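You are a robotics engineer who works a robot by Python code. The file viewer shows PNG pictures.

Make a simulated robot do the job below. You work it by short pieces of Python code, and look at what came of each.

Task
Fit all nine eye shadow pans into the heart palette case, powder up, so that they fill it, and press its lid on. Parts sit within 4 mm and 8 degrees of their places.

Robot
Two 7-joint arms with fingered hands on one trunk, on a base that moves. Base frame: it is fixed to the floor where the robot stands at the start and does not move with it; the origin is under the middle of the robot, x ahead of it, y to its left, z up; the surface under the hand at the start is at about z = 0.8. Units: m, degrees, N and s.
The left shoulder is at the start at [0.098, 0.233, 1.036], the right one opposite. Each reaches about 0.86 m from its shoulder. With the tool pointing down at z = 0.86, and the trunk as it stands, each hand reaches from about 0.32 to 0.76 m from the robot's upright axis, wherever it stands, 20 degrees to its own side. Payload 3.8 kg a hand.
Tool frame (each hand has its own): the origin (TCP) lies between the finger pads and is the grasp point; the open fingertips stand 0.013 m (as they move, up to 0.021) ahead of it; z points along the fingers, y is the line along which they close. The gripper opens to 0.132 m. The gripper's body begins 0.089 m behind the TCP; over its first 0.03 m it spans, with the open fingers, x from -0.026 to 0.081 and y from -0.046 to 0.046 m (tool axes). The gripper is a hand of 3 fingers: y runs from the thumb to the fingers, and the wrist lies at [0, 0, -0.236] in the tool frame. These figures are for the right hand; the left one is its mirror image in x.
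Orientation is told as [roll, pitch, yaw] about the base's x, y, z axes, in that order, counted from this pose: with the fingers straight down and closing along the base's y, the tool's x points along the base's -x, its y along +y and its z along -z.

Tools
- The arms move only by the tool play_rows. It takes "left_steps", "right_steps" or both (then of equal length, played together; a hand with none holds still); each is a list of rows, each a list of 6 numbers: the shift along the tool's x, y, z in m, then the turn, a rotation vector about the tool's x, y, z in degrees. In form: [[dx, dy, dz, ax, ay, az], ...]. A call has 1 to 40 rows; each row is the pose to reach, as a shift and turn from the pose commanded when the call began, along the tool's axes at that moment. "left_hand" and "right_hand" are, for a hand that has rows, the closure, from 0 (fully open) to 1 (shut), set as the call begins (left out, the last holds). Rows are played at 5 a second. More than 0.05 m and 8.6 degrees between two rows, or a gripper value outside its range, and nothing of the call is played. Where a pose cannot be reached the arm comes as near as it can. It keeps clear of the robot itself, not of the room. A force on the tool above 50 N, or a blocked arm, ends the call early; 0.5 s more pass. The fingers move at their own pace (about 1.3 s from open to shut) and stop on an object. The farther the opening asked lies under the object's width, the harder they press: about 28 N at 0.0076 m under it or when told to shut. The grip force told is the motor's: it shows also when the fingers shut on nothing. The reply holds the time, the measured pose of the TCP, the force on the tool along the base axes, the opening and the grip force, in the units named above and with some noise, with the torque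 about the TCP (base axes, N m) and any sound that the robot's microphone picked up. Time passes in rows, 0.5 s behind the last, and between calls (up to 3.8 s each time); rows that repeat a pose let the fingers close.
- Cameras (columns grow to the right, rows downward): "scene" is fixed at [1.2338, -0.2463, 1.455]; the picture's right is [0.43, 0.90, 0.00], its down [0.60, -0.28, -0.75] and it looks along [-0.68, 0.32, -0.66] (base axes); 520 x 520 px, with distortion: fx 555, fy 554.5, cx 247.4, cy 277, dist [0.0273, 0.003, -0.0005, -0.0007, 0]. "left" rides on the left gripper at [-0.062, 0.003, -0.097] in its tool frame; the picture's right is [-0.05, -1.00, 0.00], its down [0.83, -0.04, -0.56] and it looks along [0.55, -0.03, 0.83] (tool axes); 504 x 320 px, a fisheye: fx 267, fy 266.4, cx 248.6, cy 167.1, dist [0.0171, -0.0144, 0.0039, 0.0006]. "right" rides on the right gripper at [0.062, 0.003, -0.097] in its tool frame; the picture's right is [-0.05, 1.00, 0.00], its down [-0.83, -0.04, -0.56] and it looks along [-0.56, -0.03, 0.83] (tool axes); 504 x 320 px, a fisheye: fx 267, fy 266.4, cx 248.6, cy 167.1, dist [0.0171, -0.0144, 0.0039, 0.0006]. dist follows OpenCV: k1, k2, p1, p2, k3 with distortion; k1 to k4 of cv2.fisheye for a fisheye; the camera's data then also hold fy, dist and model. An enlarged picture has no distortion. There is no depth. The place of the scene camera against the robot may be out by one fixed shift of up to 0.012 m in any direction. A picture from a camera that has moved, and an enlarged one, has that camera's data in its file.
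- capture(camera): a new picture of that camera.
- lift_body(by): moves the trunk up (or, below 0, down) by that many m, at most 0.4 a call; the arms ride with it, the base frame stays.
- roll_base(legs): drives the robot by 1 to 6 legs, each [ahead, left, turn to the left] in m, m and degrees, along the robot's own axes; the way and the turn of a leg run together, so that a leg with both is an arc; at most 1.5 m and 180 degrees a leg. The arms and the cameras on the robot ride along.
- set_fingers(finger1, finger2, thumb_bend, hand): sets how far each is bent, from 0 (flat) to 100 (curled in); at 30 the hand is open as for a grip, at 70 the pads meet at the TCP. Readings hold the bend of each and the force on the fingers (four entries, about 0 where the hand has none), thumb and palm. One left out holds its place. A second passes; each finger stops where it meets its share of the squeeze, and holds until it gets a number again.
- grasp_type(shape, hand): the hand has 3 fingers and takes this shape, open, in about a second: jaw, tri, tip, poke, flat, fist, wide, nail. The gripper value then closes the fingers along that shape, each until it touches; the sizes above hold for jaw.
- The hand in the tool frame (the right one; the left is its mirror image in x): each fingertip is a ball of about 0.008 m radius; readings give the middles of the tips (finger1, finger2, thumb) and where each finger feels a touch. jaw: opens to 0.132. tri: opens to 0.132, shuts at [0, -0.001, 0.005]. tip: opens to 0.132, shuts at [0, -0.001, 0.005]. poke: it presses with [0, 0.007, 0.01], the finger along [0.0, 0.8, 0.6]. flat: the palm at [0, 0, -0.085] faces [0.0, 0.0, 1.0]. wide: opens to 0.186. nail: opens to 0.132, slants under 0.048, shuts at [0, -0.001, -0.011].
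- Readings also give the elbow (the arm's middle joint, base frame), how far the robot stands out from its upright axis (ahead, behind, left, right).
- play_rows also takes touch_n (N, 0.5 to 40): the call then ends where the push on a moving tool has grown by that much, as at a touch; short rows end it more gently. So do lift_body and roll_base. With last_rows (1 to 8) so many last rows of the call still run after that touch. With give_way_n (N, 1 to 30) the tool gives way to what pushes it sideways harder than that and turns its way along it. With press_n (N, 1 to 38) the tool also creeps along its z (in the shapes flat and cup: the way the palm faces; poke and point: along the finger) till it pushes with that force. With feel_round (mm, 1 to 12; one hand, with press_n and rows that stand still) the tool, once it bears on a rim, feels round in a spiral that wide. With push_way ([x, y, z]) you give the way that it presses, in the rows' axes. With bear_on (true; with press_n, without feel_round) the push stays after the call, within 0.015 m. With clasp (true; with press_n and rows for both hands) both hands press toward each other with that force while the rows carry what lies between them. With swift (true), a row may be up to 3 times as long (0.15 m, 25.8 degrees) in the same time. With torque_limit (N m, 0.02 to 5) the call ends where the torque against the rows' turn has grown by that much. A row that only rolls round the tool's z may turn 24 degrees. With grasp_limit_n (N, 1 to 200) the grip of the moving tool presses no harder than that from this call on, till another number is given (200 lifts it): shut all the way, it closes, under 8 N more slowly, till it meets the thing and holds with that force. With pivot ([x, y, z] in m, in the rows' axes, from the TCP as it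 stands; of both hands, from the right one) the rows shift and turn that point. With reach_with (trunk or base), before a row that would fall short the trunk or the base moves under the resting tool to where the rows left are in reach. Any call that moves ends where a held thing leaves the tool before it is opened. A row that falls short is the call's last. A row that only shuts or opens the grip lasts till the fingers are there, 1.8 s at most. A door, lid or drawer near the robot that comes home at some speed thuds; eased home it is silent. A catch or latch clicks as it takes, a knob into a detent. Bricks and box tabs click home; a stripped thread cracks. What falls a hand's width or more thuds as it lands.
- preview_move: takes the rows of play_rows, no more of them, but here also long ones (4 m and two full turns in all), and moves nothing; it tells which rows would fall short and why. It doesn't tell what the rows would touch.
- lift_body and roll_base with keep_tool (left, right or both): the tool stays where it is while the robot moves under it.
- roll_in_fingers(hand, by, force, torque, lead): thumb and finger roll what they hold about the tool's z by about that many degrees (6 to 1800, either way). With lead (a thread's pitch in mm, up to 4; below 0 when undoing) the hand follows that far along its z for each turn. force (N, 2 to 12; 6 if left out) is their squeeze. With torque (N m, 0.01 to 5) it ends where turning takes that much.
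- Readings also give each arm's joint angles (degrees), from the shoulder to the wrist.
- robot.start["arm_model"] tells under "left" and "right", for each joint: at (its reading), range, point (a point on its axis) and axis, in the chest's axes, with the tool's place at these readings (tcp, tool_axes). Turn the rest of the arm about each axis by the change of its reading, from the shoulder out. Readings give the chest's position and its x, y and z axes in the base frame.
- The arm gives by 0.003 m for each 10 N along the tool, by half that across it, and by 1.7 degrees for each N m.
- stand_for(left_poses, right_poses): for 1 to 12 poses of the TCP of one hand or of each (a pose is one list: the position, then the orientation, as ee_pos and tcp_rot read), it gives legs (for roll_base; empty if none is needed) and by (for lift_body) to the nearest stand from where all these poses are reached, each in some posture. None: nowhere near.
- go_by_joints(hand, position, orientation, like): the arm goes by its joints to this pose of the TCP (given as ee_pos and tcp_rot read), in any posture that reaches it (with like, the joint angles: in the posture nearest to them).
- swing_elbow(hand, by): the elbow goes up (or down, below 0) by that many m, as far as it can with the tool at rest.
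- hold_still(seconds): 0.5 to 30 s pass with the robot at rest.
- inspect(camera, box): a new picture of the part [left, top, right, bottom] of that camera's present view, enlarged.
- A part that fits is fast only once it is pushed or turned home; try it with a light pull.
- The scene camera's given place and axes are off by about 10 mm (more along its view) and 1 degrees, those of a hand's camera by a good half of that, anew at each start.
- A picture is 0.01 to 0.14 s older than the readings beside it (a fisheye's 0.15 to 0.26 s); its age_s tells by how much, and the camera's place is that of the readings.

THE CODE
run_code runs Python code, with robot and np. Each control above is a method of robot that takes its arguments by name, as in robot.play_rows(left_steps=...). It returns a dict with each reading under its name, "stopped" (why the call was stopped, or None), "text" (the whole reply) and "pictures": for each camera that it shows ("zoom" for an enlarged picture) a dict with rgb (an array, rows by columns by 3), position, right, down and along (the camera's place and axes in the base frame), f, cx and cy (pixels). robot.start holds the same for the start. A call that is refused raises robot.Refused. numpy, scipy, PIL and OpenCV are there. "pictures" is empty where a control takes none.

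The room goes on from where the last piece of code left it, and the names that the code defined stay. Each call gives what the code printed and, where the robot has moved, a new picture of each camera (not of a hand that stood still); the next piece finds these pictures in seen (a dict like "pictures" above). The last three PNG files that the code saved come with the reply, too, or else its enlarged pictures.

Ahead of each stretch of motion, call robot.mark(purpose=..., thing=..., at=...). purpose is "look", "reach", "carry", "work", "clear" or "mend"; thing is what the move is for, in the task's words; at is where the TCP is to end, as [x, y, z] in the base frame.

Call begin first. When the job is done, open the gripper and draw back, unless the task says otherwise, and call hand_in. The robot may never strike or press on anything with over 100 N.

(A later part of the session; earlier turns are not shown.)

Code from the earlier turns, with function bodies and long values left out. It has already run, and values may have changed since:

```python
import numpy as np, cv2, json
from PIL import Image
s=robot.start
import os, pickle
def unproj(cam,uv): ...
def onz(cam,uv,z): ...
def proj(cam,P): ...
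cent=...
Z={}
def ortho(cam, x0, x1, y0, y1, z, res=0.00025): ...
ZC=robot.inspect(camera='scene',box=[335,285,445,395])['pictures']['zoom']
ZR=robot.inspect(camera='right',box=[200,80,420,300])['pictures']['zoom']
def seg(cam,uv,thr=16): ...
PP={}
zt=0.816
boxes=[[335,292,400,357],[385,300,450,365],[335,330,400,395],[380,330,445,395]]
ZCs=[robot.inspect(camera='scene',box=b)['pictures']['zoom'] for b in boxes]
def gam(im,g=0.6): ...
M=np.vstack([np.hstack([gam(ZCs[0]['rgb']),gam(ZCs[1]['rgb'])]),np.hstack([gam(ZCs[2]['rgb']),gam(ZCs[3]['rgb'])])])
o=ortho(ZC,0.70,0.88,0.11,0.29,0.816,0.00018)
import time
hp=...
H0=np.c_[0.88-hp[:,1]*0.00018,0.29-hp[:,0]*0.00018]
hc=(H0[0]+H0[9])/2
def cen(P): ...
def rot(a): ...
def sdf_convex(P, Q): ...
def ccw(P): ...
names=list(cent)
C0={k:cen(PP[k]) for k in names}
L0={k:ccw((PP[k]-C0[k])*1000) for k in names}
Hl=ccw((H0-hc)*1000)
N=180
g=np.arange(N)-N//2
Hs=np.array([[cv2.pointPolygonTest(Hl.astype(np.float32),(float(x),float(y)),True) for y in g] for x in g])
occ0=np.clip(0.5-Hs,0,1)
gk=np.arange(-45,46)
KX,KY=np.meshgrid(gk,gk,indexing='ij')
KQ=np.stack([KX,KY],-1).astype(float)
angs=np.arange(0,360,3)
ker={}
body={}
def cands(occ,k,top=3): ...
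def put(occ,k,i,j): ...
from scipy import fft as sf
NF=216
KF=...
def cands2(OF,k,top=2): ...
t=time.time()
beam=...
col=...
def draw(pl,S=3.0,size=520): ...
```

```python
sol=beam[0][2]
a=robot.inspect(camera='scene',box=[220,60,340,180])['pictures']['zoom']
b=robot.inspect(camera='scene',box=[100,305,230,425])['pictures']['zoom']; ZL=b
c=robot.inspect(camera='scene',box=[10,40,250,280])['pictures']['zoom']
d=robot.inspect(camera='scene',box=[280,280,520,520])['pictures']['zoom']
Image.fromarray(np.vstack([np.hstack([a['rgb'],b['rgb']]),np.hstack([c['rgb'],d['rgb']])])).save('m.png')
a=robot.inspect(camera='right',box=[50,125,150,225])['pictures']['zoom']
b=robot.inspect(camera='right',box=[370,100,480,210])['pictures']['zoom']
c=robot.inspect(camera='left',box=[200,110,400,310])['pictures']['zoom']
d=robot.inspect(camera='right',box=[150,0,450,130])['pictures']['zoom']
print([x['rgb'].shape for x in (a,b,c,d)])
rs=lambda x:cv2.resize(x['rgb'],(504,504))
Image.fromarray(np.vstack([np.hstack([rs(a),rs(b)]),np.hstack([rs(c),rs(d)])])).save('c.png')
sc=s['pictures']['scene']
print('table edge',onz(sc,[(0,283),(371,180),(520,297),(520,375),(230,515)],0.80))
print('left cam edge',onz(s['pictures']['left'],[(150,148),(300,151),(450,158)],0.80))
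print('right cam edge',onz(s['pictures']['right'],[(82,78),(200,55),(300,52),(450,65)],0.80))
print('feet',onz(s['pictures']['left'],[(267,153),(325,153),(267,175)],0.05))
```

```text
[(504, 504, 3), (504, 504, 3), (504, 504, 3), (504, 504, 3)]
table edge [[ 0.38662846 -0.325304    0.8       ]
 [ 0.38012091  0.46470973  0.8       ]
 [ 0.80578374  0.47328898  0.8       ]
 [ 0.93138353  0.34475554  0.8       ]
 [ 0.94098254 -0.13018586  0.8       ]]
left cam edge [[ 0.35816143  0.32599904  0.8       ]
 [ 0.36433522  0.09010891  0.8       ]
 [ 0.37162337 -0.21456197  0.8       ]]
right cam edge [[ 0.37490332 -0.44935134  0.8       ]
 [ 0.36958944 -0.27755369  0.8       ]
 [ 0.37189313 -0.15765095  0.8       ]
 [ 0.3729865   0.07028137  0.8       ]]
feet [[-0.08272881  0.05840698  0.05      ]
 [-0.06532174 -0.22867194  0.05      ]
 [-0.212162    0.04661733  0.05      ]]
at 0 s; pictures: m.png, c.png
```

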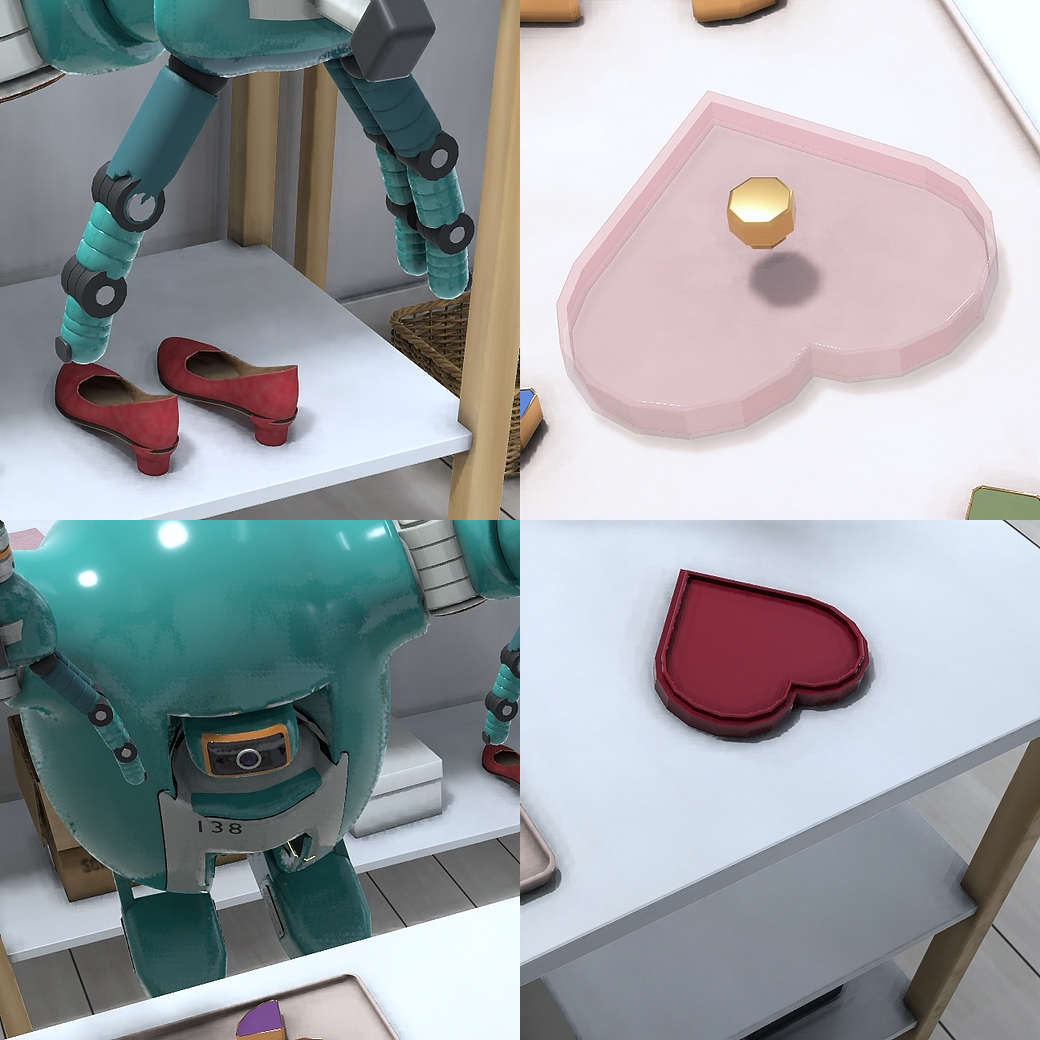

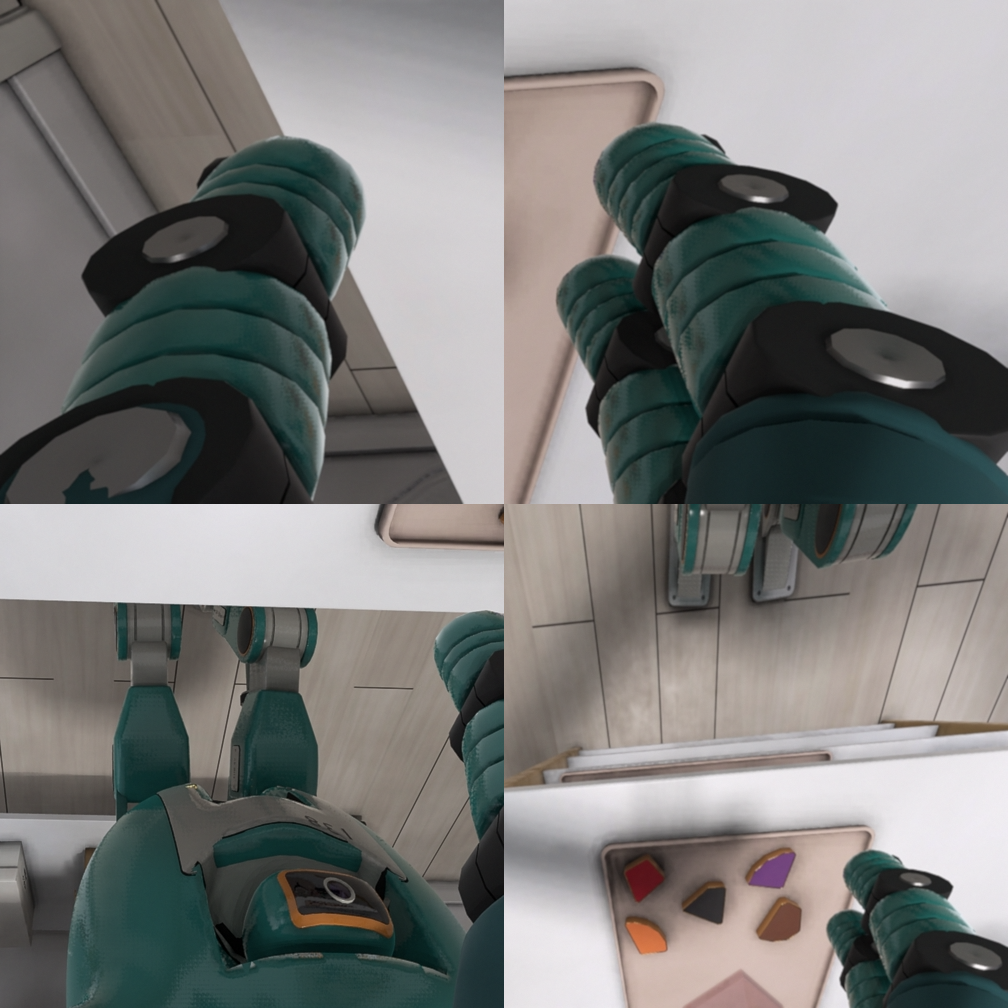

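```python
from scipy.spatial.transform import Rotation as Ro
zz=0.82
tray=[[0.47,-0.24,zz,0,0,0],[0.47,-0.11,zz,0,0,0],[0.83,-0.21,zz,0,0,0],[0.85,-0.10,zz,0,0,0]]
case=[[0.83,0.25,zz,0,0,0],[0.82,0.15,zz,0,0,0],[0.74,0.2,zz,0,0,0]]
for kw in (dict(right_poses=tray+case),dict(left_poses=tray+case),dict(right_poses=tray),dict(left_poses=case)):
    r=robot.stand_for(**kw); print(list(kw),r['text'])
AM=s['arm_model']
def fk(q,hand,chest_p,chest_ax,full=False):
    m=AM[hand]; R=np.eye(3); t=np.zeros(3); pts=[];axs=[]
    for i in range(7):
        p=np.array(m['point'][i]); a=np.array(m['axis'][i]); a=a/np.linalg.norm(a)
        pts.append(R@p+t); axs.append(R@a)
        Ri=Ro.from_rotvec(a*np.radians(q[i]-m['at'][i])).as_matrix()
        t=R@(p-Ri@p)+t; R=R@Ri
    C=np.array(chest_ax).T
    P=C@(R@np.array(m['tcp'])+t)+chest_p
    T=C@R@np.array(m['tool_axes']).T
    if full: return P,T,np.array(pts)@C.T+chest_p,np.array(axs)@C.T
    return P,T
for h in ('left','right'):
    P,T,pts,axs=fk(s[h+'_joint angles'],h,s['chest position'],s['chest axes'],True)
    print(P,T.round(3),pts.round(3),np.linalg.norm(np.diff(pts,axis=0),axis=1).round(3),sep='\n')
print(robot.preview_move(right_steps=[[-0.3,0,0.2,0,0,0]])['text'])
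print(robot.preview_move(right_steps=[[-0.45,0,0.2,0,0,0]])['text'])
```

```text
['right_poses'] legs: [[0.075, 0.075, 0.0], [0.0, 0.0, 60.0]]
by: -0.1
['left_poses'] legs: [[0.075, 0.15, 0.0], [0.0, 0.0, -90.0]]
by: 0.0
['right_poses'] legs: [[0.075, -0.15, 0.0], [0.0, 0.0, 60.0]]
by: -0.2
['left_poses'] legs: [[0.075, 0.075, 0.0], [0.0, 0.0, -30.0]]
by: 0.0
[0.50359741 0.17572241 1.0567798 ]
[[-1.  0. -0.]
 [ 0.  1.  0.]
 [ 0.  0. -1.]]
[[0.069 0.174 1.016]
 [0.099 0.232 1.037]
 [0.171 0.288 1.069]
 [0.352 0.394 1.157]
 [0.416 0.336 1.207]
 [0.504 0.176 1.293]
 [0.504 0.176 1.238]]
[0.069 0.097 0.228 0.1   0.202 0.055]
[ 0.38204627 -0.21909821  1.02679023]
[[-1.    -0.     0.002]
 [-0.     1.    -0.001]
 [-0.002 -0.001 -1.   ]]
[[ 0.069 -0.174  1.016]
 [ 0.099 -0.234  1.032]
 [ 0.155 -0.31   1.054]
 [ 0.302 -0.47   1.122]
 [ 0.343 -0.398  1.177]
 [ 0.382 -0.219  1.263]
 [ 0.382 -0.219  1.208]]
[0.069 0.097 0.228 0.1   0.202 0.055]
every row is in reach
right fingertips at the last pose, as now bent (base frame): [[0.669, -0.145, 0.821], [0.693, -0.145, 0.821], [0.681, -0.294, 0.822]]
right hand would fall short: row 1 (row 1: the arm is stretched; short by 0.126 m and 0.0 degrees; no clear posture reaches the last pose from here; it does with the base 0.2 m ahead and 0.0 to the left; with reach_with the robot looks for a place from which the rows are in reach)
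right fingertips at the last pose, as now bent (base frame): [[0.819, -0.145, 0.821], [0.843, -0.145, 0.821], [0.831, -0.294, 0.822]]
at 0 s; pictures: scene
```

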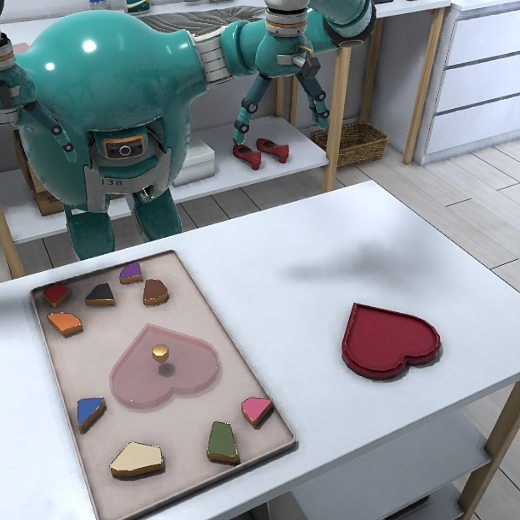

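```python
def tri(obs):
    A=np.zeros((3,3)); b=np.zeros(3); rays=[]
    for cam,uv in obs:
        d=unproj(cam,uv)[0]; d/=np.linalg.norm(d); M=np.eye(3)-np.outer(d,d); p=np.array(cam['position'])
        A+=M; b+=M@p; rays.append((M,p))
    X=np.linalg.solve(A,b)
    return X,[float(np.linalg.norm(M@(X-p))) for M,p in rays]
a_=robot.inspect(camera='scene',box=[10,40,250,280])['pictures']['zoom']
print('138',tri([(a_,(218,828-520)),(c,(295,827-504))]))
print('eye',tri([(a_,(248,760-520)),(c,(338,890-504))]))
print('feet',onz(d,[(690-504,608-504),(772-504,602-504)],0.02))
print('shelf leg',onz(sc,[(329,197),(408,163)],0.0))
print('table legs',onz(d,[(575-504,750-504),(888-504,722-504)],0.0))
# piece tops by scene + right
rc={'red':(93,118),'black':(190,160),'purple':(292,105),'brown':(305,185),'orange':(100,205),'blue':(108,362),'cream':(143,417),'green':(241,426),'pink':(307,411)}
for k in names:
    print(k,tri([(Z[k],proj(Z[k],np.r_[C0[k],zt])),(ZR,rc[k])]))
```

```text
138 (array([ 0.06295968, -0.0498753 ,  0.75702852]), [0.0038639465859616182, 0.0038639465859617006])
eye (array([ 0.15850051, -0.02576728,  0.88600641]), [0.008586712054948995, 0.00858671205494886])
feet [[ 0.10233057 -0.09806308  0.02      ]
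 [ 0.10219967  0.103895    0.02      ]]
shelf leg [[-6.21319486e-01  1.06472310e+00  0.00000000e+00]
 [-7.18350957e-01  1.60153241e+00  2.22044605e-16]]
table legs [[ 0.3956709  -0.44259744  0.        ]
 [ 0.37187799  0.49381379  0.        ]]
red (array([ 0.46493469, -0.23567637,  0.81047212]), [0.006785623897735808, 0.0067856238977357635])
black (array([ 0.50085178, -0.16670415,  0.81298309]), [0.007042566796416762, 0.007042566796416756])
purple (array([ 0.46148533, -0.10137005,  0.81150802]), [0.009383417306462132, 0.009383417306462123])
brown (array([ 0.52697823, -0.08065029,  0.81248221]), [0.008929176738981321, 0.00892917673898132])
orange (array([ 0.53982482, -0.23542831,  0.81071859]), [0.007582537855759065, 0.00758253785575903])
blue (array([ 0.72772071, -0.2390686 ,  0.81560527]), [0.009446842747395007, 0.009446842747395006])
cream (array([ 0.82714097, -0.20197493,  0.81373081]), [0.006942919353547148, 0.006942919353547181])
green (array([ 0.84873257, -0.09322554,  0.81334775]), [0.008208793908076857, 0.008208793908076856])
pink (array([ 0.81972049, -0.02843499,  0.81398424]), [0.010933455887748448, 0.010933455887748501])
at 0 s; pictures: 035_zoom.png
```

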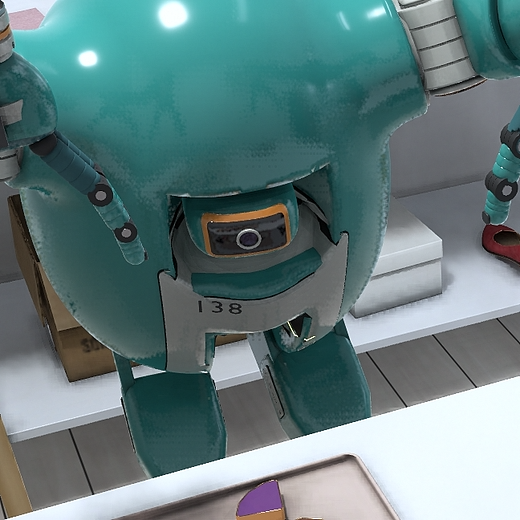

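```python
from scipy.optimize import least_squares, minimize
def offset_convex(P,d):
    e=np.roll(P,-1,0)-P; n=np.c_[e[:,1],-e[:,0]]/np.hypot(*e.T)[:,None]
    c=(P*n).sum(1)+d; out=[]
    for i in range(len(P)):
        out.append(np.linalg.solve(np.array([n[i-1],n[i]]),[c[i-1],c[i]]))
    return np.array(out)
def pdist(P,Q):
    # signed distance of points Q to polygon P (neg. inside), any simple polygon
    a=P[None]; e=(np.roll(P,-1,0)-P)[None]; q=Q[:,None]
    t=np.clip(((q-a)*e).sum(-1)/(e*e).sum(-1),0,1); d=np.linalg.norm(q-a-t[...,None]*e,axis=-1).min(1)
    y0=a[...,1]; y1=y0+e[...,1]
    with np.errstate(all='ignore'):
        cr=((y0>q[...,1])!=(y1>q[...,1]))&(q[...,0]<a[...,0]+(q[...,1]-y0)/e[...,1]*e[...,0])
    return np.where(cr.sum(1)%2==1,-d,d)
def dens(P,step=2.0):
    out=[]
    for a,b in zip(P,np.roll(P,-1,0)):
        n=max(1,int(np.ceil(np.linalg.norm(b-a)/step))); out+= [a+(b-a)*i/n for i in range(n)]
    return np.array(out)
O0={k:offset_convex(L0[k].astype(float),1.0) for k in names}
def layout(O,Hl,sol,gap=3.0,wall=2.0):
    D={k:dens(O[k],3) for k in O}; ks=list(O)
    def world(x): return {k:(O[k]@rot(x[3*i]).T+x[3*i+1:3*i+3],D[k]@rot(x[3*i]).T+x[3*i+1:3*i+3]) for i,k in enumerate(ks)}
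    x0=np.array([sol[k] for k in ks],float).ravel(); W=world(x0)
    pairs=[(a,b) for a in ks for b in ks if a!=b and pdist(W[a][0],W[b][1]).min()<6]
    def res(x):
        W=world(x); r=[np.maximum(0,gap-pdist(W[a][0],W[b][1]))**2 for a,b in pairs]
        r+=[1.4*np.maximum(0,wall+pdist(Hl,W[k][1]))**2 for k in ks]
        return np.concatenate(r)
    x=least_squares(res,x0,max_nfev=40).x; W=world(x)
    print({a+'-'+b:round(float(min(pdist(W[a][0],W[b][1]).min(),pdist(W[b][0],W[a][1]).min())),2) for a,b in pairs if a<b})
    print({k:round(float(-pdist(Hl,W[k][1]).max()),2) for k in ks})
    return {k:x[3*i:3*i+3] for i,k in enumerate(ks)}
sol1=layout(O0,Hl,sol)
print({k:v.round(1) for k,v in sol1.items()})
def draw2(O,Hl,pl,S=6.0,size=960,balls=()):
    im=np.full((size,size,3),255,np.uint8)
    f=lambda P:np.round(np.c_[size/2-P[:,1]*S,size/2-(P[:,0]-8)*S]*16).astype(np.int32)
    cv2.polylines(im,[f(Hl)],True,(0,0,0),1,cv2.LINE_AA,4)
    for k,(a,x,y) in pl.items():
        cv2.fillPoly(im,[f(O[k]@rot(a).T+[x,y])],col[k],cv2.LINE_AA,4)
    for b,c_ in balls:
        cv2.circle(im,tuple(int(v) for v in f(np.array([b]))[0]),int(8*S*16),c_,1,cv2.LINE_AA,4)
    return im
Image.fromarray(draw2(O0,Hl,sol1)).save('m.png')
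```

```text
{'black-red': 1.27, 'black-brown': 1.24, 'black-blue': 1.28, 'black-green': 1.22, 'brown-red': 0.84, 'brown-orange': 1.14, 'brown-pink': 1.1, 'blue-brown': 2.12, 'blue-orange': 1.06, 'cream-red': 1.06, 'cream-purple': 1.31, 'cream-green': 1.47, 'cream-pink': 0.67, 'green-red': 2.93, 'pink-red': 1.42, 'pink-purple': 1.38}
{'red': 18.78, 'black': 0.94, 'purple': 0.1, 'brown': -0.26, 'orange': 0.02, 'blue': 0.1, 'cream': -0.09, 'green': 0.19, 'pink': 0.09}
{'red': array([182.7,  18.9,   9.1]), 'black': array([181.9,  -3.3, -16.6]), 'purple': array([189.3,  48.4,  51.4]), 'brown': array([ 29.3,  45.9, -19. ]), 'orange': array([166.5,  43.3, -52.6]), 'blue': array([192.9,   5.2, -48.1]), 'cream': array([146.1,   8.3,  43.9]), 'green': array([259.9, -31.9,   2.5]), 'pink': array([62.8, 52.1, 20.9])}
at 0 s; pictures: m.png
```

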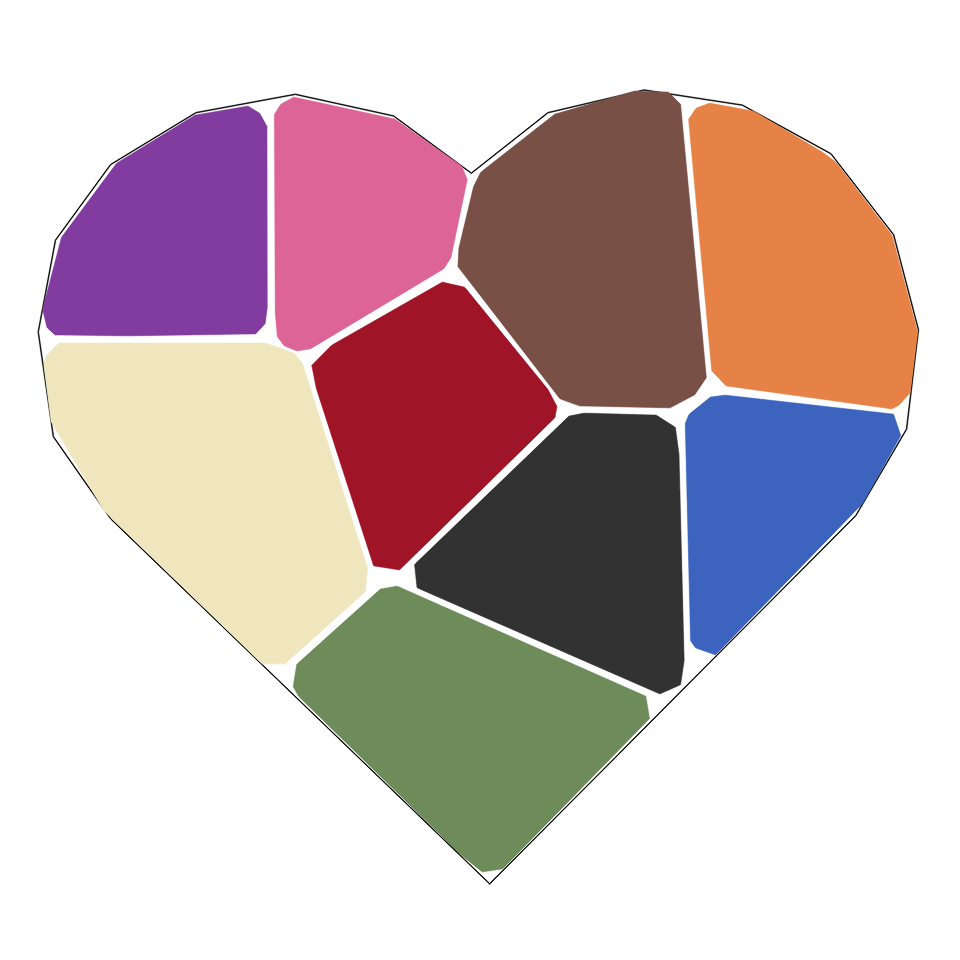

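```python
def crop(im,x0,y0,x1,y1,S): return cv2.resize(np.ascontiguousarray(im[y0:y1,x0:x1]),None,fx=S,fy=S,interpolation=cv2.INTER_CUBIC)
A=crop(Z['green']['rgb'],155,290,280,390,4); B=crop(Z['pink']['rgb'],170,270,295,370,4)
Cc=crop(gam(ZCs[0]['rgb']),130,70,255,170,4); D=crop(gam(ZCs[3]['rgb']),140,170,265,270,4)
Image.fromarray(np.vstack([np.hstack([A,B]),np.hstack([Cc,D])])).save('m.png')
```

```text
at 0 s; pictures: m.png
```

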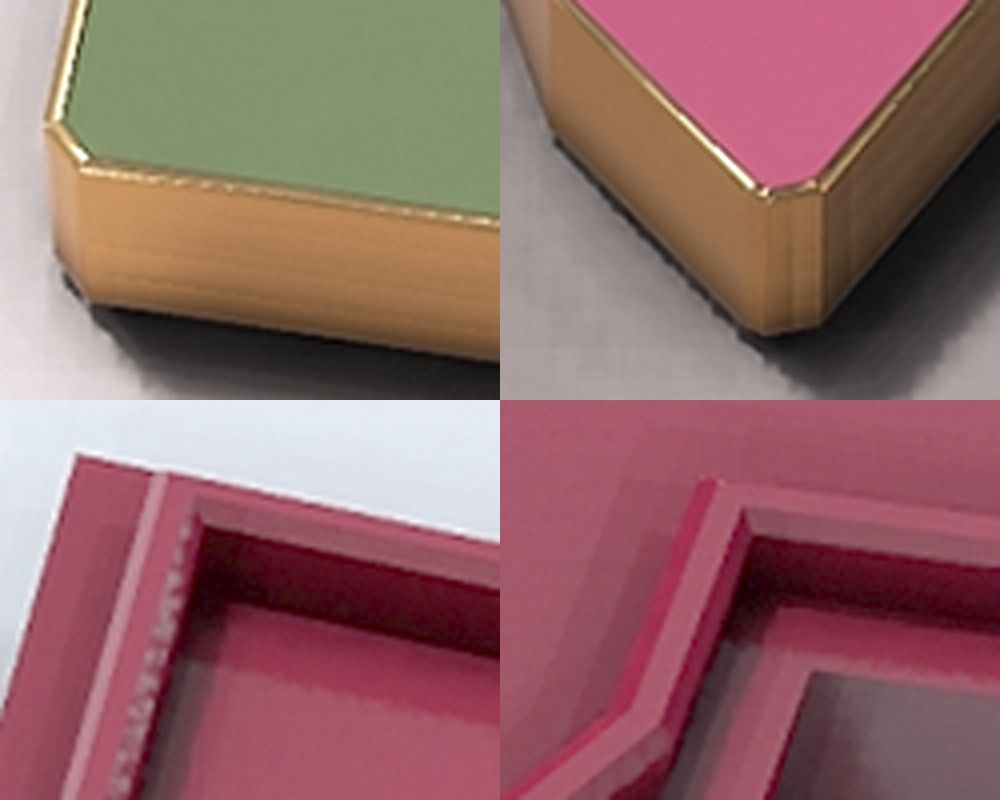

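```python
def ball_y(P,x,side,r=8.0):
    # P in tool-aligned 2D (x lateral,y closing). first contact of a ball coming from side (+1/-1) along y
    ys=side*np.linspace(60,0,121); Q=np.c_[np.full_like(ys,x),ys]
    d=pdist(P,Q)-r; i=np.argmax(d<=0)
    if d[i]>0 or i==0: return None
    y=ys[i-1]+(ys[i]-ys[i-1])*d[i-1]/(d[i-1]-d[i]); q=np.array([x,y])
    e=np.roll(P,-1,0)-P; t=np.clip(((q-P)*e).sum(1)/(e*e).sum(1),0,1); pts=P+t[:,None]*e
    j=np.argmin(np.linalg.norm(pts-q,axis=1)); n=(q-pts[j]); n/=np.linalg.norm(n)
    return q,pts[j],n
def grasp_eval(P,th,off,sp=12.2):
    # th: direction of tool y (thumb->fingers) in piece frame
    yv=np.array([np.cos(np.radians(th)),np.sin(np.radians(th))]); xv=np.array([yv[1],-yv[0]])
    Q=np.c_[P@xv-off,P@yv]
    cs=[ball_y(Q,sp,1),ball_y(Q,-sp,1),ball_y(Q,0,-1)]
    if any(c is None for c in cs): return None
    ang=[np.degrees(np.arctan2(c[2][0],abs(c[2][1]))) for c in cs]
    # min friction angle
    best=90
    l1,l2=np.meshgrid(np.linspace(-.6,.6,41),np.linspace(-.6,.6,41))
    p1,p2,p3=[c[1] for c in cs]
    a1,a2=p1-p3,p2-p3
    # forces on piece: (l1,-f1),(l2,-(1-f1)),( -l1-l2,1)
    f1=(a2[0]+a1[1]*l1+a2[1]*l2)/(a2[0]-a1[0])
    def an(fx,fy,n): return np.degrees(np.arccos(np.clip(-(fx*n[0]+fy*n[1])/np.hypot(fx,fy),-1,1)))
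    w=np.maximum.reduce([an(l1,-f1,cs[0][2]),an(l2,-(1-f1),cs[1][2]),an(-l1-l2,np.ones_like(l1),cs[2][2])])
    w=np.where((f1>0.3)&(f1<0.7),w,90)
    yf=(cs[0][0][1]+cs[1][0][1])/2; yt=cs[2][0][1]
    ctr=xv*off+yv*(yf+yt)/2
    balls=np.array([xv*(c[0][0]+off)+yv*c[0][1] for c in cs])
    return dict(th=th,off=off,dy=cs[0][0][1]-cs[1][0][1],ang=np.round(ang),mu=w.min(),w=yf-yt-16,ctr=ctr,balls=balls,yv=yv)
GR={}
t=time.time()
for k in names:
    G=[]
    for th in range(0,360,3):
        for off in np.arange(-12,12.1,1.5):
            g_=grasp_eval(O0[k],th,off)
            if g_ and abs(g_['dy'])<2.0 and g_['mu']<22: G.append(g_)
    GR[k]=G
print(time.time()-t)
for k in names:
    print(k)
    G=sorted(GR[k],key=lambda g:g['mu']+2*abs(g['dy'])+0.4*abs(g['off'])); shown=[]
    for g_ in G:
        if any(abs((g_['th']-t_+180)%360-180)<15 for t_ in shown): continue
        shown.append(g_['th'])
        W={n:O0[n]@rot(sol1[n][0]).T+sol1[n][1:] for n in names}
        B=np.vstack([g_['balls'],g_['balls']+g_['yv']*np.array([[3],[3],[-3]])])@rot(sol1[k][0]).T+sol1[k][1:]
        hit=[n for n in names if n!=k and pdist(W[n],B).min()<8.5]
        print('   th',g_['th'],'off',g_['off'],'dy %.1f mu %.0f w %.1f'%(g_['dy'],g_['mu'],g_['w']),g_['ang'],hit)
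```

```text
'green']
black
   th 90 off 1.5 dy -0.2 mu 2 w 44.4 [ 0.  0. -2.] ['red', 'blue', 'cream', 'green']
   th 333 off -1.5 dy 0.7 mu 2 w 42.1 [-2. -2.  4.] ['brown', 'orange', 'blue', 'green']
   th 222 off -3.0 dy -0.0 mu 3 w 45.0 [0. 0. 5.] ['red', 'brown']
   th 201 off 6.0 dy 0.6 mu 2 w 44.2 [ 25. -21.   1.] ['red', 'brown', 'green']
   th 150 off 0.0 dy 0.1 mu 7 w 37.0 [ 54. -26.   5.] ['brown', 'orange', 'blue', 'green']
   th 273 off -1.5 dy -0.2 mu 8 w 35.5 [ 51. -62.  -3.] ['red', 'blue', 'cream', 'green']
   th 36 off 1.5 dy -0.4 mu 10 w 36.1 [ 61. -54.   6.] ['red', 'blue', 'green']
   th 237 off -12.0 dy -0.5 mu 6 w 44.1 [ 15. -37.  -9.] ['red', 'cream', 'green']
   th 114 off -7.5 dy -1.9 mu 8 w 45.1 [ 24. -42. -11.] ['red', 'brown', 'orange', 'blue', 'cream', 'green']
   th 165 off 3.0 dy 1.2 mu 11 w 39.1 [ 33. -26. -10.] ['red', 'brown', 'orange', 'blue', 'green']
   th 69 off 12.0 dy -0.3 mu 9 w 43.3 [ 47. -21.   3.] ['red', 'blue', 'cream', 'green']
   th 357 off -10.5 dy -1.8 mu 7 w 41.4 [ 22. -45.  -1.] ['brown', 'green']
   th 15 off -6.0 dy 0.9 mu 11 w 40.4 [ 40. -65.  -4.] ['red', 'brown', 'blue', 'green']
   th 309 off 10.5 dy 0.2 mu 14 w 42.6 [ 58. -26.  17.] ['red', 'brown', 'orange', 'blue', 'cream', 'green']
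   th 186 off 7.5 dy -0.7 mu 15 w 44.7 [ 31. -36. -17.] ['red', 'brown', 'orange', 'blue', 'green']
   th 135 off -4.5 dy 1.6 mu 18 w 38.7 [ 45. -41.  20.] ['brown', 'blue', 'green']
   th 54 off 7.5 dy 1.1 mu 19 w 38.9 [ 63. -36. -12.] ['red', 'blue', 'green']
purple
   th 213 off 1.5 dy 0.1 mu 2 w 34.1 [ 11. -11.   5.] ['red', 'cream', 'pink']
   th 42 off 1.5 dy -0.7 mu 2 w 28.3 [ 50. -39.   2.] ['cream', 'pink']
   th 228 off -3.0 dy -0.7 mu 1 w 34.5 [ 26. -18.   4.] ['red', 'cream', 'pink']
   th 165 off 7.5 dy -0.0 mu 2 w 33.1 [ 55. -37.   7.] ['cream', 'pink']
   th 27 off -1.5 dy 0.3 mu 4 w 29.1 [ 35. -54.  -5.] ['red', 'cream', 'pink']
   th 246 off -10.5 dy 0.1 mu 2 w 34.3 [ 22. -28.  -5.] ['red', 'cream', 'pink']
   th 192 off 7.5 dy 1.2 mu 2 w 35.3 [ 11. -10.   2.] ['red', 'cream', 'pink']
   th 351 off -3.0 dy 0.4 mu 7 w 36.3 [  1. -10.  10.] ['red', 'cream', 'pink']
   th 129 off -3.0 dy 0.5 mu 7 w 42.1 [ 48. -52.   6.] ['cream', 'pink']
   th 75 off 1.5 dy 1.9 mu 6 w 34.1 [ 8. -6. -9.] ['red', 'cream', 'pink']
   th 264 off -7.5 dy -1.4 mu 6 w 33.6 [ 26. -46.  -3.] ['cream', 'pink']
   th 309 off 4.5 dy -1.6 mu 8 w 41.8 [ 63. -41.   9.] ['cream', 'pink']
   th 279 off -4.5 dy -0.4 mu 16 w 33.5 [ 33. -71. -18.] ['cream', 'pink']
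   th 150 off 3.0 dy 0.8 mu 20 w 35.2 [ 61. -45.  22.] ['cream', 'pink']
   th 12 off -3.0 dy -1.9 mu 19 w 31.5 [ 20. -48.  10.] ['red', 'cream', 'pink']
brown
   th 246 off 0.0 dy 0.0 mu 1 w 39.3 [-0. -0. -1.] ['red', 'orange', 'pink']
   th 3 off 1.5 dy 0.1 mu 2 w 50.1 [ 16. -14.  -0.] ['black', 'orange', 'blue', 'pink']
   th 69 off 3.0 dy 0.2 mu 2 w 35.0 [ 22. -29.  -3.] ['red', 'orange', 'pink']
   th 192 off 4.5 dy -1.1 mu 0 w 45.2 [ 43. -54.  -3.] ['black', 'orange', 'blue', 'pink']
   th 147 off -4.5 dy -0.8 mu 2 w 51.3 [ 26. -18.   3.] ['red', 'black', 'blue']
   th 342 off 7.5 dy 0.1 mu 3 w 51.2 [ 17. -20.   2.] ['black', 'blue']
   th 171 off -3.0 dy 0.2 mu 5 w 48.1 [ 22. -39.  -4.] ['black', 'orange', 'blue']
   th 282 off -9.0 dy -0.7 mu 2 w 39.1 [ 36. -48.  -4.] ['red', 'orange', 'pink']
   th 321 off 3.0 dy 1.7 mu 5 w 49.3 [ 42. -26.   8.] ['red', 'black', 'orange']
   th 51 off 1.5 dy -0.4 mu 15 w 37.3 [ 27. -36.  15.] ['red', 'orange', 'pink']
   th 213 off 10.5 dy 0.5 mu 12 w 40.8 [ 46. -33.  14.] ['black', 'orange', 'blue', 'pink']
   th 297 off -4.5 dy -0.4 mu 20 w 40.9 [ 51. -50. -19.] ['red', 'orange']
   th 18 off 0.0 dy 1.0 mu 21 w 47.4 [  9. -29.  19.] ['orange', 'blue', 'pink']
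   th 84 off 3.0 dy 0.4 mu 21 w 36.8 [ 37. -14. -18.] ['red', 'orange', 'pink']
orange
   th 324 off -4.5 dy -0.5 mu 1 w 31.4 [ 35. -42.  -3.] ['brown', 'blue']
   th 48 off -1.5 dy 0.5 mu 2 w 52.4 [ 42. -48.  -1.] ['brown', 'blue']
   th 288 off 0.0 dy 0.3 mu 5 w 32.7 [-1. -1. 10.] ['brown']
   th 108 off 10.5 dy 0.4 mu 1 w 32.5 [ 12. -10.   1.] ['brown']
   th 225 off 1.5 dy -0.2 mu 10 w 51.6 [ 50. -64.  -7.] ['brown', 'blue']
   th 123 off 4.5 dy 0.8 mu 9 w 32.5 [  5. -18. -14.] ['brown']
   th 195 off -10.5 dy -0.6 mu 7 w 42.5 [ 32. -55.  -9.] ['brown', 'blue']
   th 306 off -6.0 dy -2.0 mu 7 w 31.9 [ 17. -36.  -8.] ['black', 'brown', 'blue']
   th 357 off 0.0 dy 0.0 mu 17 w 39.1 [ 30.  -9. -14.] ['black', 'brown', 'blue']
   th 93 off 12.0 dy -0.1 mu 12 w 32.3 [ 39. -25.  16.] ['brown', 'blue']
   th 339 off -1.5 dy -1.6 mu 21 w 33.3 [ 50. -27. -18.] ['brown', 'blue']
blue
   th 210 off 1.5 dy 0.7 mu 3 w 24.6 [ 50. -49.   3.] ['black', 'brown', 'orange']
   th 36 off -1.5 dy -0.4 mu 3 w 30.6 [  3. -12.   2.] ['black', 'brown']
   th 66 off -10.5 dy -1.2 mu 2 w 31.1 [ 28. -40.  -7.] ['black', 'brown', 'orange']
   th 135 off 7.5 dy 0.4 mu 10 w 43.5 [ 56. -25.  14.] ['black', 'orange', 'green']
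   th 93 off -4.5 dy 0.9 mu 11 w 28.2 [ 45. -67. -14.] ['black', 'orange']
   th 231 off 6.0 dy -1.8 mu 11 w 26.6 [ 52. -28.  -3.] ['black', 'brown', 'orange']
   th 327 off 1.5 dy -0.6 mu 20 w 32.8 [ 68. -66.  13.] ['black', 'orange']
   th 159 off -3.0 dy 2.0 mu 17 w 42.2 [ -1. -24.  15.] ['black', 'brown', 'orange']
cream
   th 258 off -4.5 dy 0.4 mu 1 w 57.2 [ 44. -53.  -2.] ['purple', 'green']
   th 174 off -3.0 dy -0.6 mu 1 w 35.6 [ 32. -40.  -4.] ['red', 'purple', 'pink']
   th 342 off 7.5 dy 0.1 mu 1 w 39.5 [ 7. -8.  1.] ['red', 'pink']
   th 78 off 4.5 dy -0.7 mu 2 w 64.1 [ 25. -22.   2.] ['red', 'black', 'purple', 'green']
   th 36 off -9.0 dy 0.1 mu 4 w 46.8 [ 46. -40.  -2.] ['purple', 'green', 'pink']
   th 147 off -1.5 dy -1.9 mu 4 w 38.7 [  5. -12.   8.] ['red', 'pink']
   th 327 off 12.0 dy 1.7 mu 2 w 40.3 [ 16. -19.  -0.] ['red', 'pink']
green
   th 324 off 0.0 dy 0.8 mu 2 w 47.4 [-2. -2. -2.] ['red', 'cream']
   th 144 off -4.5 dy -0.7 mu 2 w 47.1 [ 22. -20.   2.] ['red', 'cream']
   th 78 off 12.0 dy -0.7 mu 2 w 37.7 [ 2.  2. -1.] ['black', 'blue']
   th 183 off 4.5 dy -0.5 mu 7 w 52.6 [ 41. -53.   3.] ['black', 'cream']
   th 267 off -7.5 dy 1.1 mu 6 w 32.1 [ 31. -59. -11.] ['black']
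   th 309 off 3.0 dy 1.1 mu 9 w 46.6 [ 42. -17.   7.] ['red', 'cream']
   th 159 off -3.0 dy -1.2 mu 10 w 46.8 [ 17. -40. -13.] ['red', 'cream']
   th 240 off 0.0 dy -1.8 mu 11 w 33.3 [ 4.  4. 16.] ['black']
   th 45 off 12.0 dy 1.6 mu 7 w 35.2 [ 60. -31.  11.] ['black']
   th 129 off -6.0 dy 0.5 mu 13 w 47.2 [ 44. -13.   5.] ['red', 'black', 'cream']
   th 339 off -10.5 dy -0.7 mu 13 w 46.4 [ 13. -41. -17.] ['red', 'black', 'blue', 'cream']
   th 0 off -4.5 dy -0.7 mu 19 w 52.3 [ 34. -71.  -3.] ['black', 'blue', 'cream']
pink
   th 273 off 0.0 dy -0.0 mu 1 w 39.5 [ 11. -12.   4.] ['red', 'brown', 'cream']
   th 345 off 4.5 dy -0.4 mu 2 w 30.3 [ 60. -42.   7.] ['red', 'purple', 'brown']
   th 30 off 4.5 dy -1.1 mu 2 w 32.0 [ 3.  3. -5.] ['purple', 'brown']
   th 144 off 3.0 dy 1.8 mu 2 w 37.5 [-4. -4.  3.] ['red', 'purple', 'brown', 'cream']
   th 330 off 1.5 dy -0.9 mu 5 w 29.4 [ 45. -57.  -2.] ['red', 'purple']
   th 204 off -1.5 dy -1.1 mu 5 w 28.8 [ 30. -34.   3.] ['red', 'purple', 'brown']
   th 219 off 0.0 dy -0.8 mu 6 w 28.1 [ 24. -43. -12.] ['red', 'purple', 'brown']
   th 96 off 1.5 dy -0.5 mu 8 w 32.7 [ 64. -52.   9.] ['red', 'purple', 'cream']
   th 69 off -6.0 dy -1.6 mu 5 w 34.5 [ 42. -58.  -2.] ['red', 'purple', 'brown', 'cream']
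   th 288 off -6.0 dy 0.5 mu 8 w 40.0 [ 16. -38.  -0.] ['red', 'cream']
   th 171 off -4.5 dy 1.9 mu 6 w 33.5 [ 23. -24.   9.] ['red', 'purple', 'brown']
   th 6 off 7.5 dy 1.9 mu 6 w 30.1 [ 40. -21.   9.] ['purple', 'brown']
   th 258 off 3.0 dy -0.5 mu 12 w 39.3 [ 35. -27. -11.] ['purple', 'brown', 'cream']
   th 126 off 9.0 dy 0.9 mu 9 w 36.9 [ 52. -22.  14.] ['red', 'purple', 'cream']
   th 189 off -3.0 dy -0.5 mu 17 w 30.1 [ 41. -26.  18.] ['red', 'purple', 'brown']
   th 111 off 6.0 dy -0.3 mu 20 w 34.0 [ 71. -37.  -6.] ['red', 'purple', 'cream']
at 0 s; pictures: none, as the robot has not moved
```

```python
ZT=[robot.inspect(camera='scene',box=b_)['pictures']['zoom'] for b_ in ([20,265,100,345],[235,385,305,455],[130,235,200,305],[55,385,135,465])]
Image.fromarray(np.vstack([np.hstack([ZT[0]['rgb'],ZT[1]['rgb']]),np.hstack([ZT[2]['rgb'],ZT[3]['rgb']])])).save('m.png')
ZA=robot.inspect(camera='scene',box=[20,235,305,520])['pictures']['zoom']
Image.fromarray(ortho(ZA,0.41,0.92,-0.31,0.02,0.811,0.0005)).save('c.png')
```

```text
at 0 s; pictures: m.png, c.png
```

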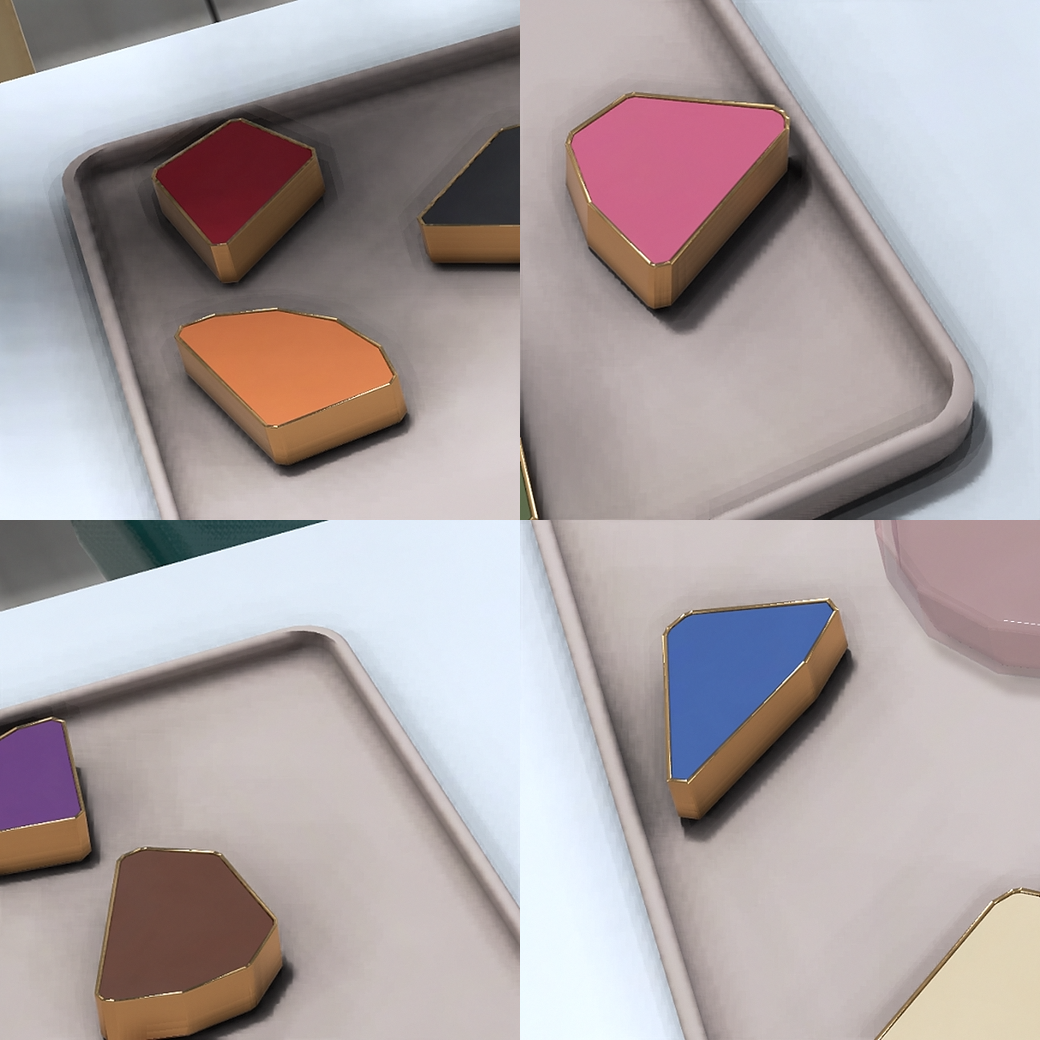

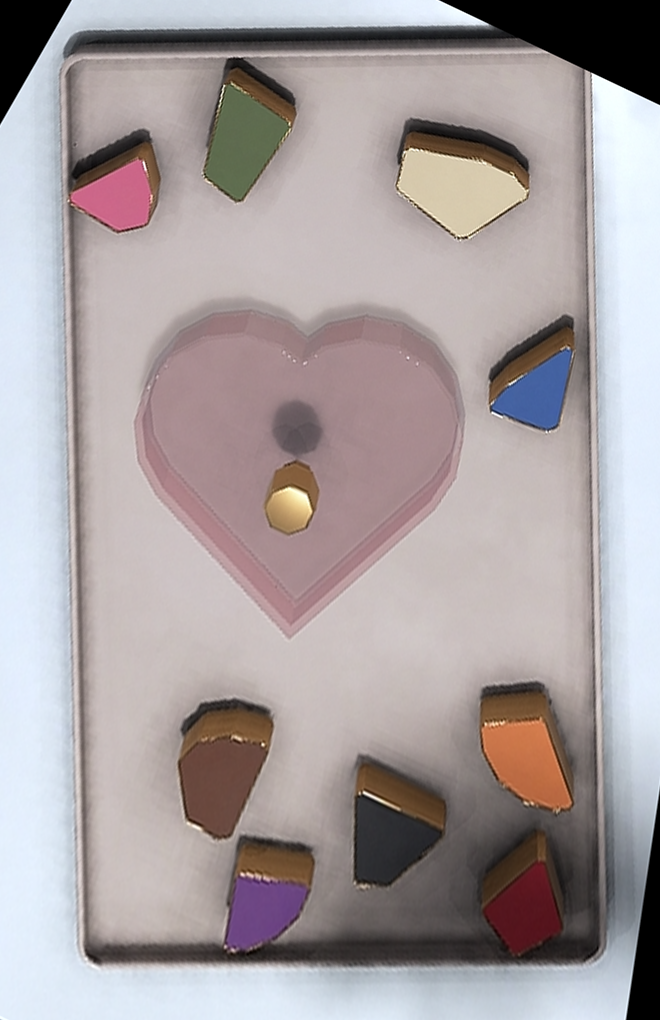

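```python
tp=np.array([(66,60),(587,47),(602,958),(84,962)],float)
TRAY=np.c_[0.92-0.0005*tp[:,1],0.02-0.0005*tp[:,0]]*1000
lp=np.array([(291,640),(150,490),(135,425),(150,365),(200,318),(255,308),(305,335),(365,313),(430,335),(462,395),(462,440),(440,490)],float)
LID=np.c_[0.92-0.0005*lp[:,1],0.02-0.0005*lp[:,0]]*1000
W={n:O0[n]@rot(sol1[n][0]).T+sol1[n][1:] for n in names}
WT={n:O0[n]+C0[n]*1000 for n in names}
t=time.time()
for k in names:
    for g_ in GR[k]:
        if 'rob' in g_: continue
        op=np.vstack([g_['balls'],g_['balls']+g_['yv']*np.array([[3],[3],[-3]])])
        B=op@rot(sol1[k][0]).T+sol1[k][1:]
        g_['hit']={n for n in names if n!=k and pdist(W[n],B).min()<8.3}
        BT=op+C0[k]*1000
        g_['tray']=float(np.abs(pdist(TRAY,BT)).min()); g_['lid']=float(pdist(LID,BT).min())
        g_['thit']={n for n in names if n!=k and pdist(WT[n],BT).min()<10}
        if g_['tray']<8 or g_['lid']<10: g_['rob']=99; continue
        nb=[grasp_eval(O0[k],g_['th']+dt,g_['off']+do) for dt,do in ((0,1.2),(0,-1.2))]
        g_['rob']=max([g_['mu']]+[x['mu'] if x else 99 for x in nb])
        g_['cost']=g_['rob']+2*abs(g_['dy'])+0.5*abs(g_['off'])+0.15*np.abs(g_['ang'][:2]).max()+0.4*abs(g_['ang'][2])
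print(time.time()-t)
from functools import lru_cache
def bestg(k,placed,allow_drop=True):
    best=(999,None)
    for g_ in GR[k]:
        if g_['rob']>30 or not g_['thit']<=placed: continue
        c_=g_['cost']+((10 if k in('red','black') else 40) if g_['hit']&placed else 0)
        if c_<best[0]: best=(c_,g_)
    return best
@lru_cache(None)
def dp(placed):
    if len(placed)==9: return 0,()
    best=(1e9,())
    for k in names:
        if k in placed: continue
        c_,g_=bestg(k,placed)
        if g_ is None: continue
        r=dp(placed|frozenset([k]))
        if c_+r[0]<best[0]: best=(c_+r[0],(k,)+r[1])
    return best
tot,order=dp(frozenset()); print(tot,order)
pl=frozenset(); balls=[]; PLAN={}
for k in order:
    c_,g_=bestg(k,pl); PLAN[k]=g_
    print(k,round(c_,1),g_['th'],g_['off'],'dy %.1f mu %.0f rob %.0f w %.1f tray %.1f'%(g_['dy'],g_['mu'],g_['rob'],g_['w'],g_['tray']),g_['ang'],g_['hit'],'DROP' if g_['hit']&pl else '')
    balls+=[(b_@rot(sol1[k][0]).T+sol1[k][1:],tuple(int(0.6*x) for x in col[k])) for b_ in g_['balls']]
    pl=pl|{k}
Image.fromarray(draw2(O0,Hl,sol1,5.0,960,balls)).save('m.png')
```

```text
8.655304193496704
176.69727830855732 ('purple', 'orange', 'brown', 'black', 'blue', 'green', 'cream', 'red', 'pink')
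purple 11.9 231 -4.5 dy -0.2 mu 3 rob 6 w 34.5 tray 10.0 [ 11. -15.   1.] {'red', 'pink', 'cream'} 
orange 10.2 108 9.0 dy 1.0 mu 2 rob 2 w 32.5 tray 13.7 [ 12. -10.   1.] {'brown'} 
brown 6.9 357 3.0 dy 0.8 mu 1 rob 1 w 49.9 tray 56.2 [ 10. -12.   2.] {'black', 'blue', 'pink'} 
black 6.9 90 3.0 dy -0.2 mu 3 rob 3 w 44.3 tray 56.6 [0. 0. 4.] {'red', 'green', 'blue', 'cream'} 
blue 51.0 36 -1.5 dy -0.4 mu 3 rob 7 w 30.6 tray 11.7 [  3. -12.   2.] {'brown', 'black'} DROP
green 15.8 144 -4.5 dy -0.7 mu 2 rob 8 w 47.1 tray 16.5 [ 22. -20.   2.] {'red', 'cream'} 
cream 6.6 342 7.5 dy 0.1 mu 1 rob 1 w 39.5 tray 38.0 [ 7. -8.  1.] {'red', 'pink'} 
red 13.6 42 4.5 dy -0.2 mu 1 rob 1 w 34.6 tray 10.7 [0. 0. 1.] {'purple', 'pink', 'green', 'cream', 'black'} DROP
pink 53.8 27 4.5 dy 0.2 mu 6 rob 6 w 31.8 tray 8.6 [ -0.  -0. -12.] {'brown', 'purple'} DROP
at 0 s; pictures: m.png
```

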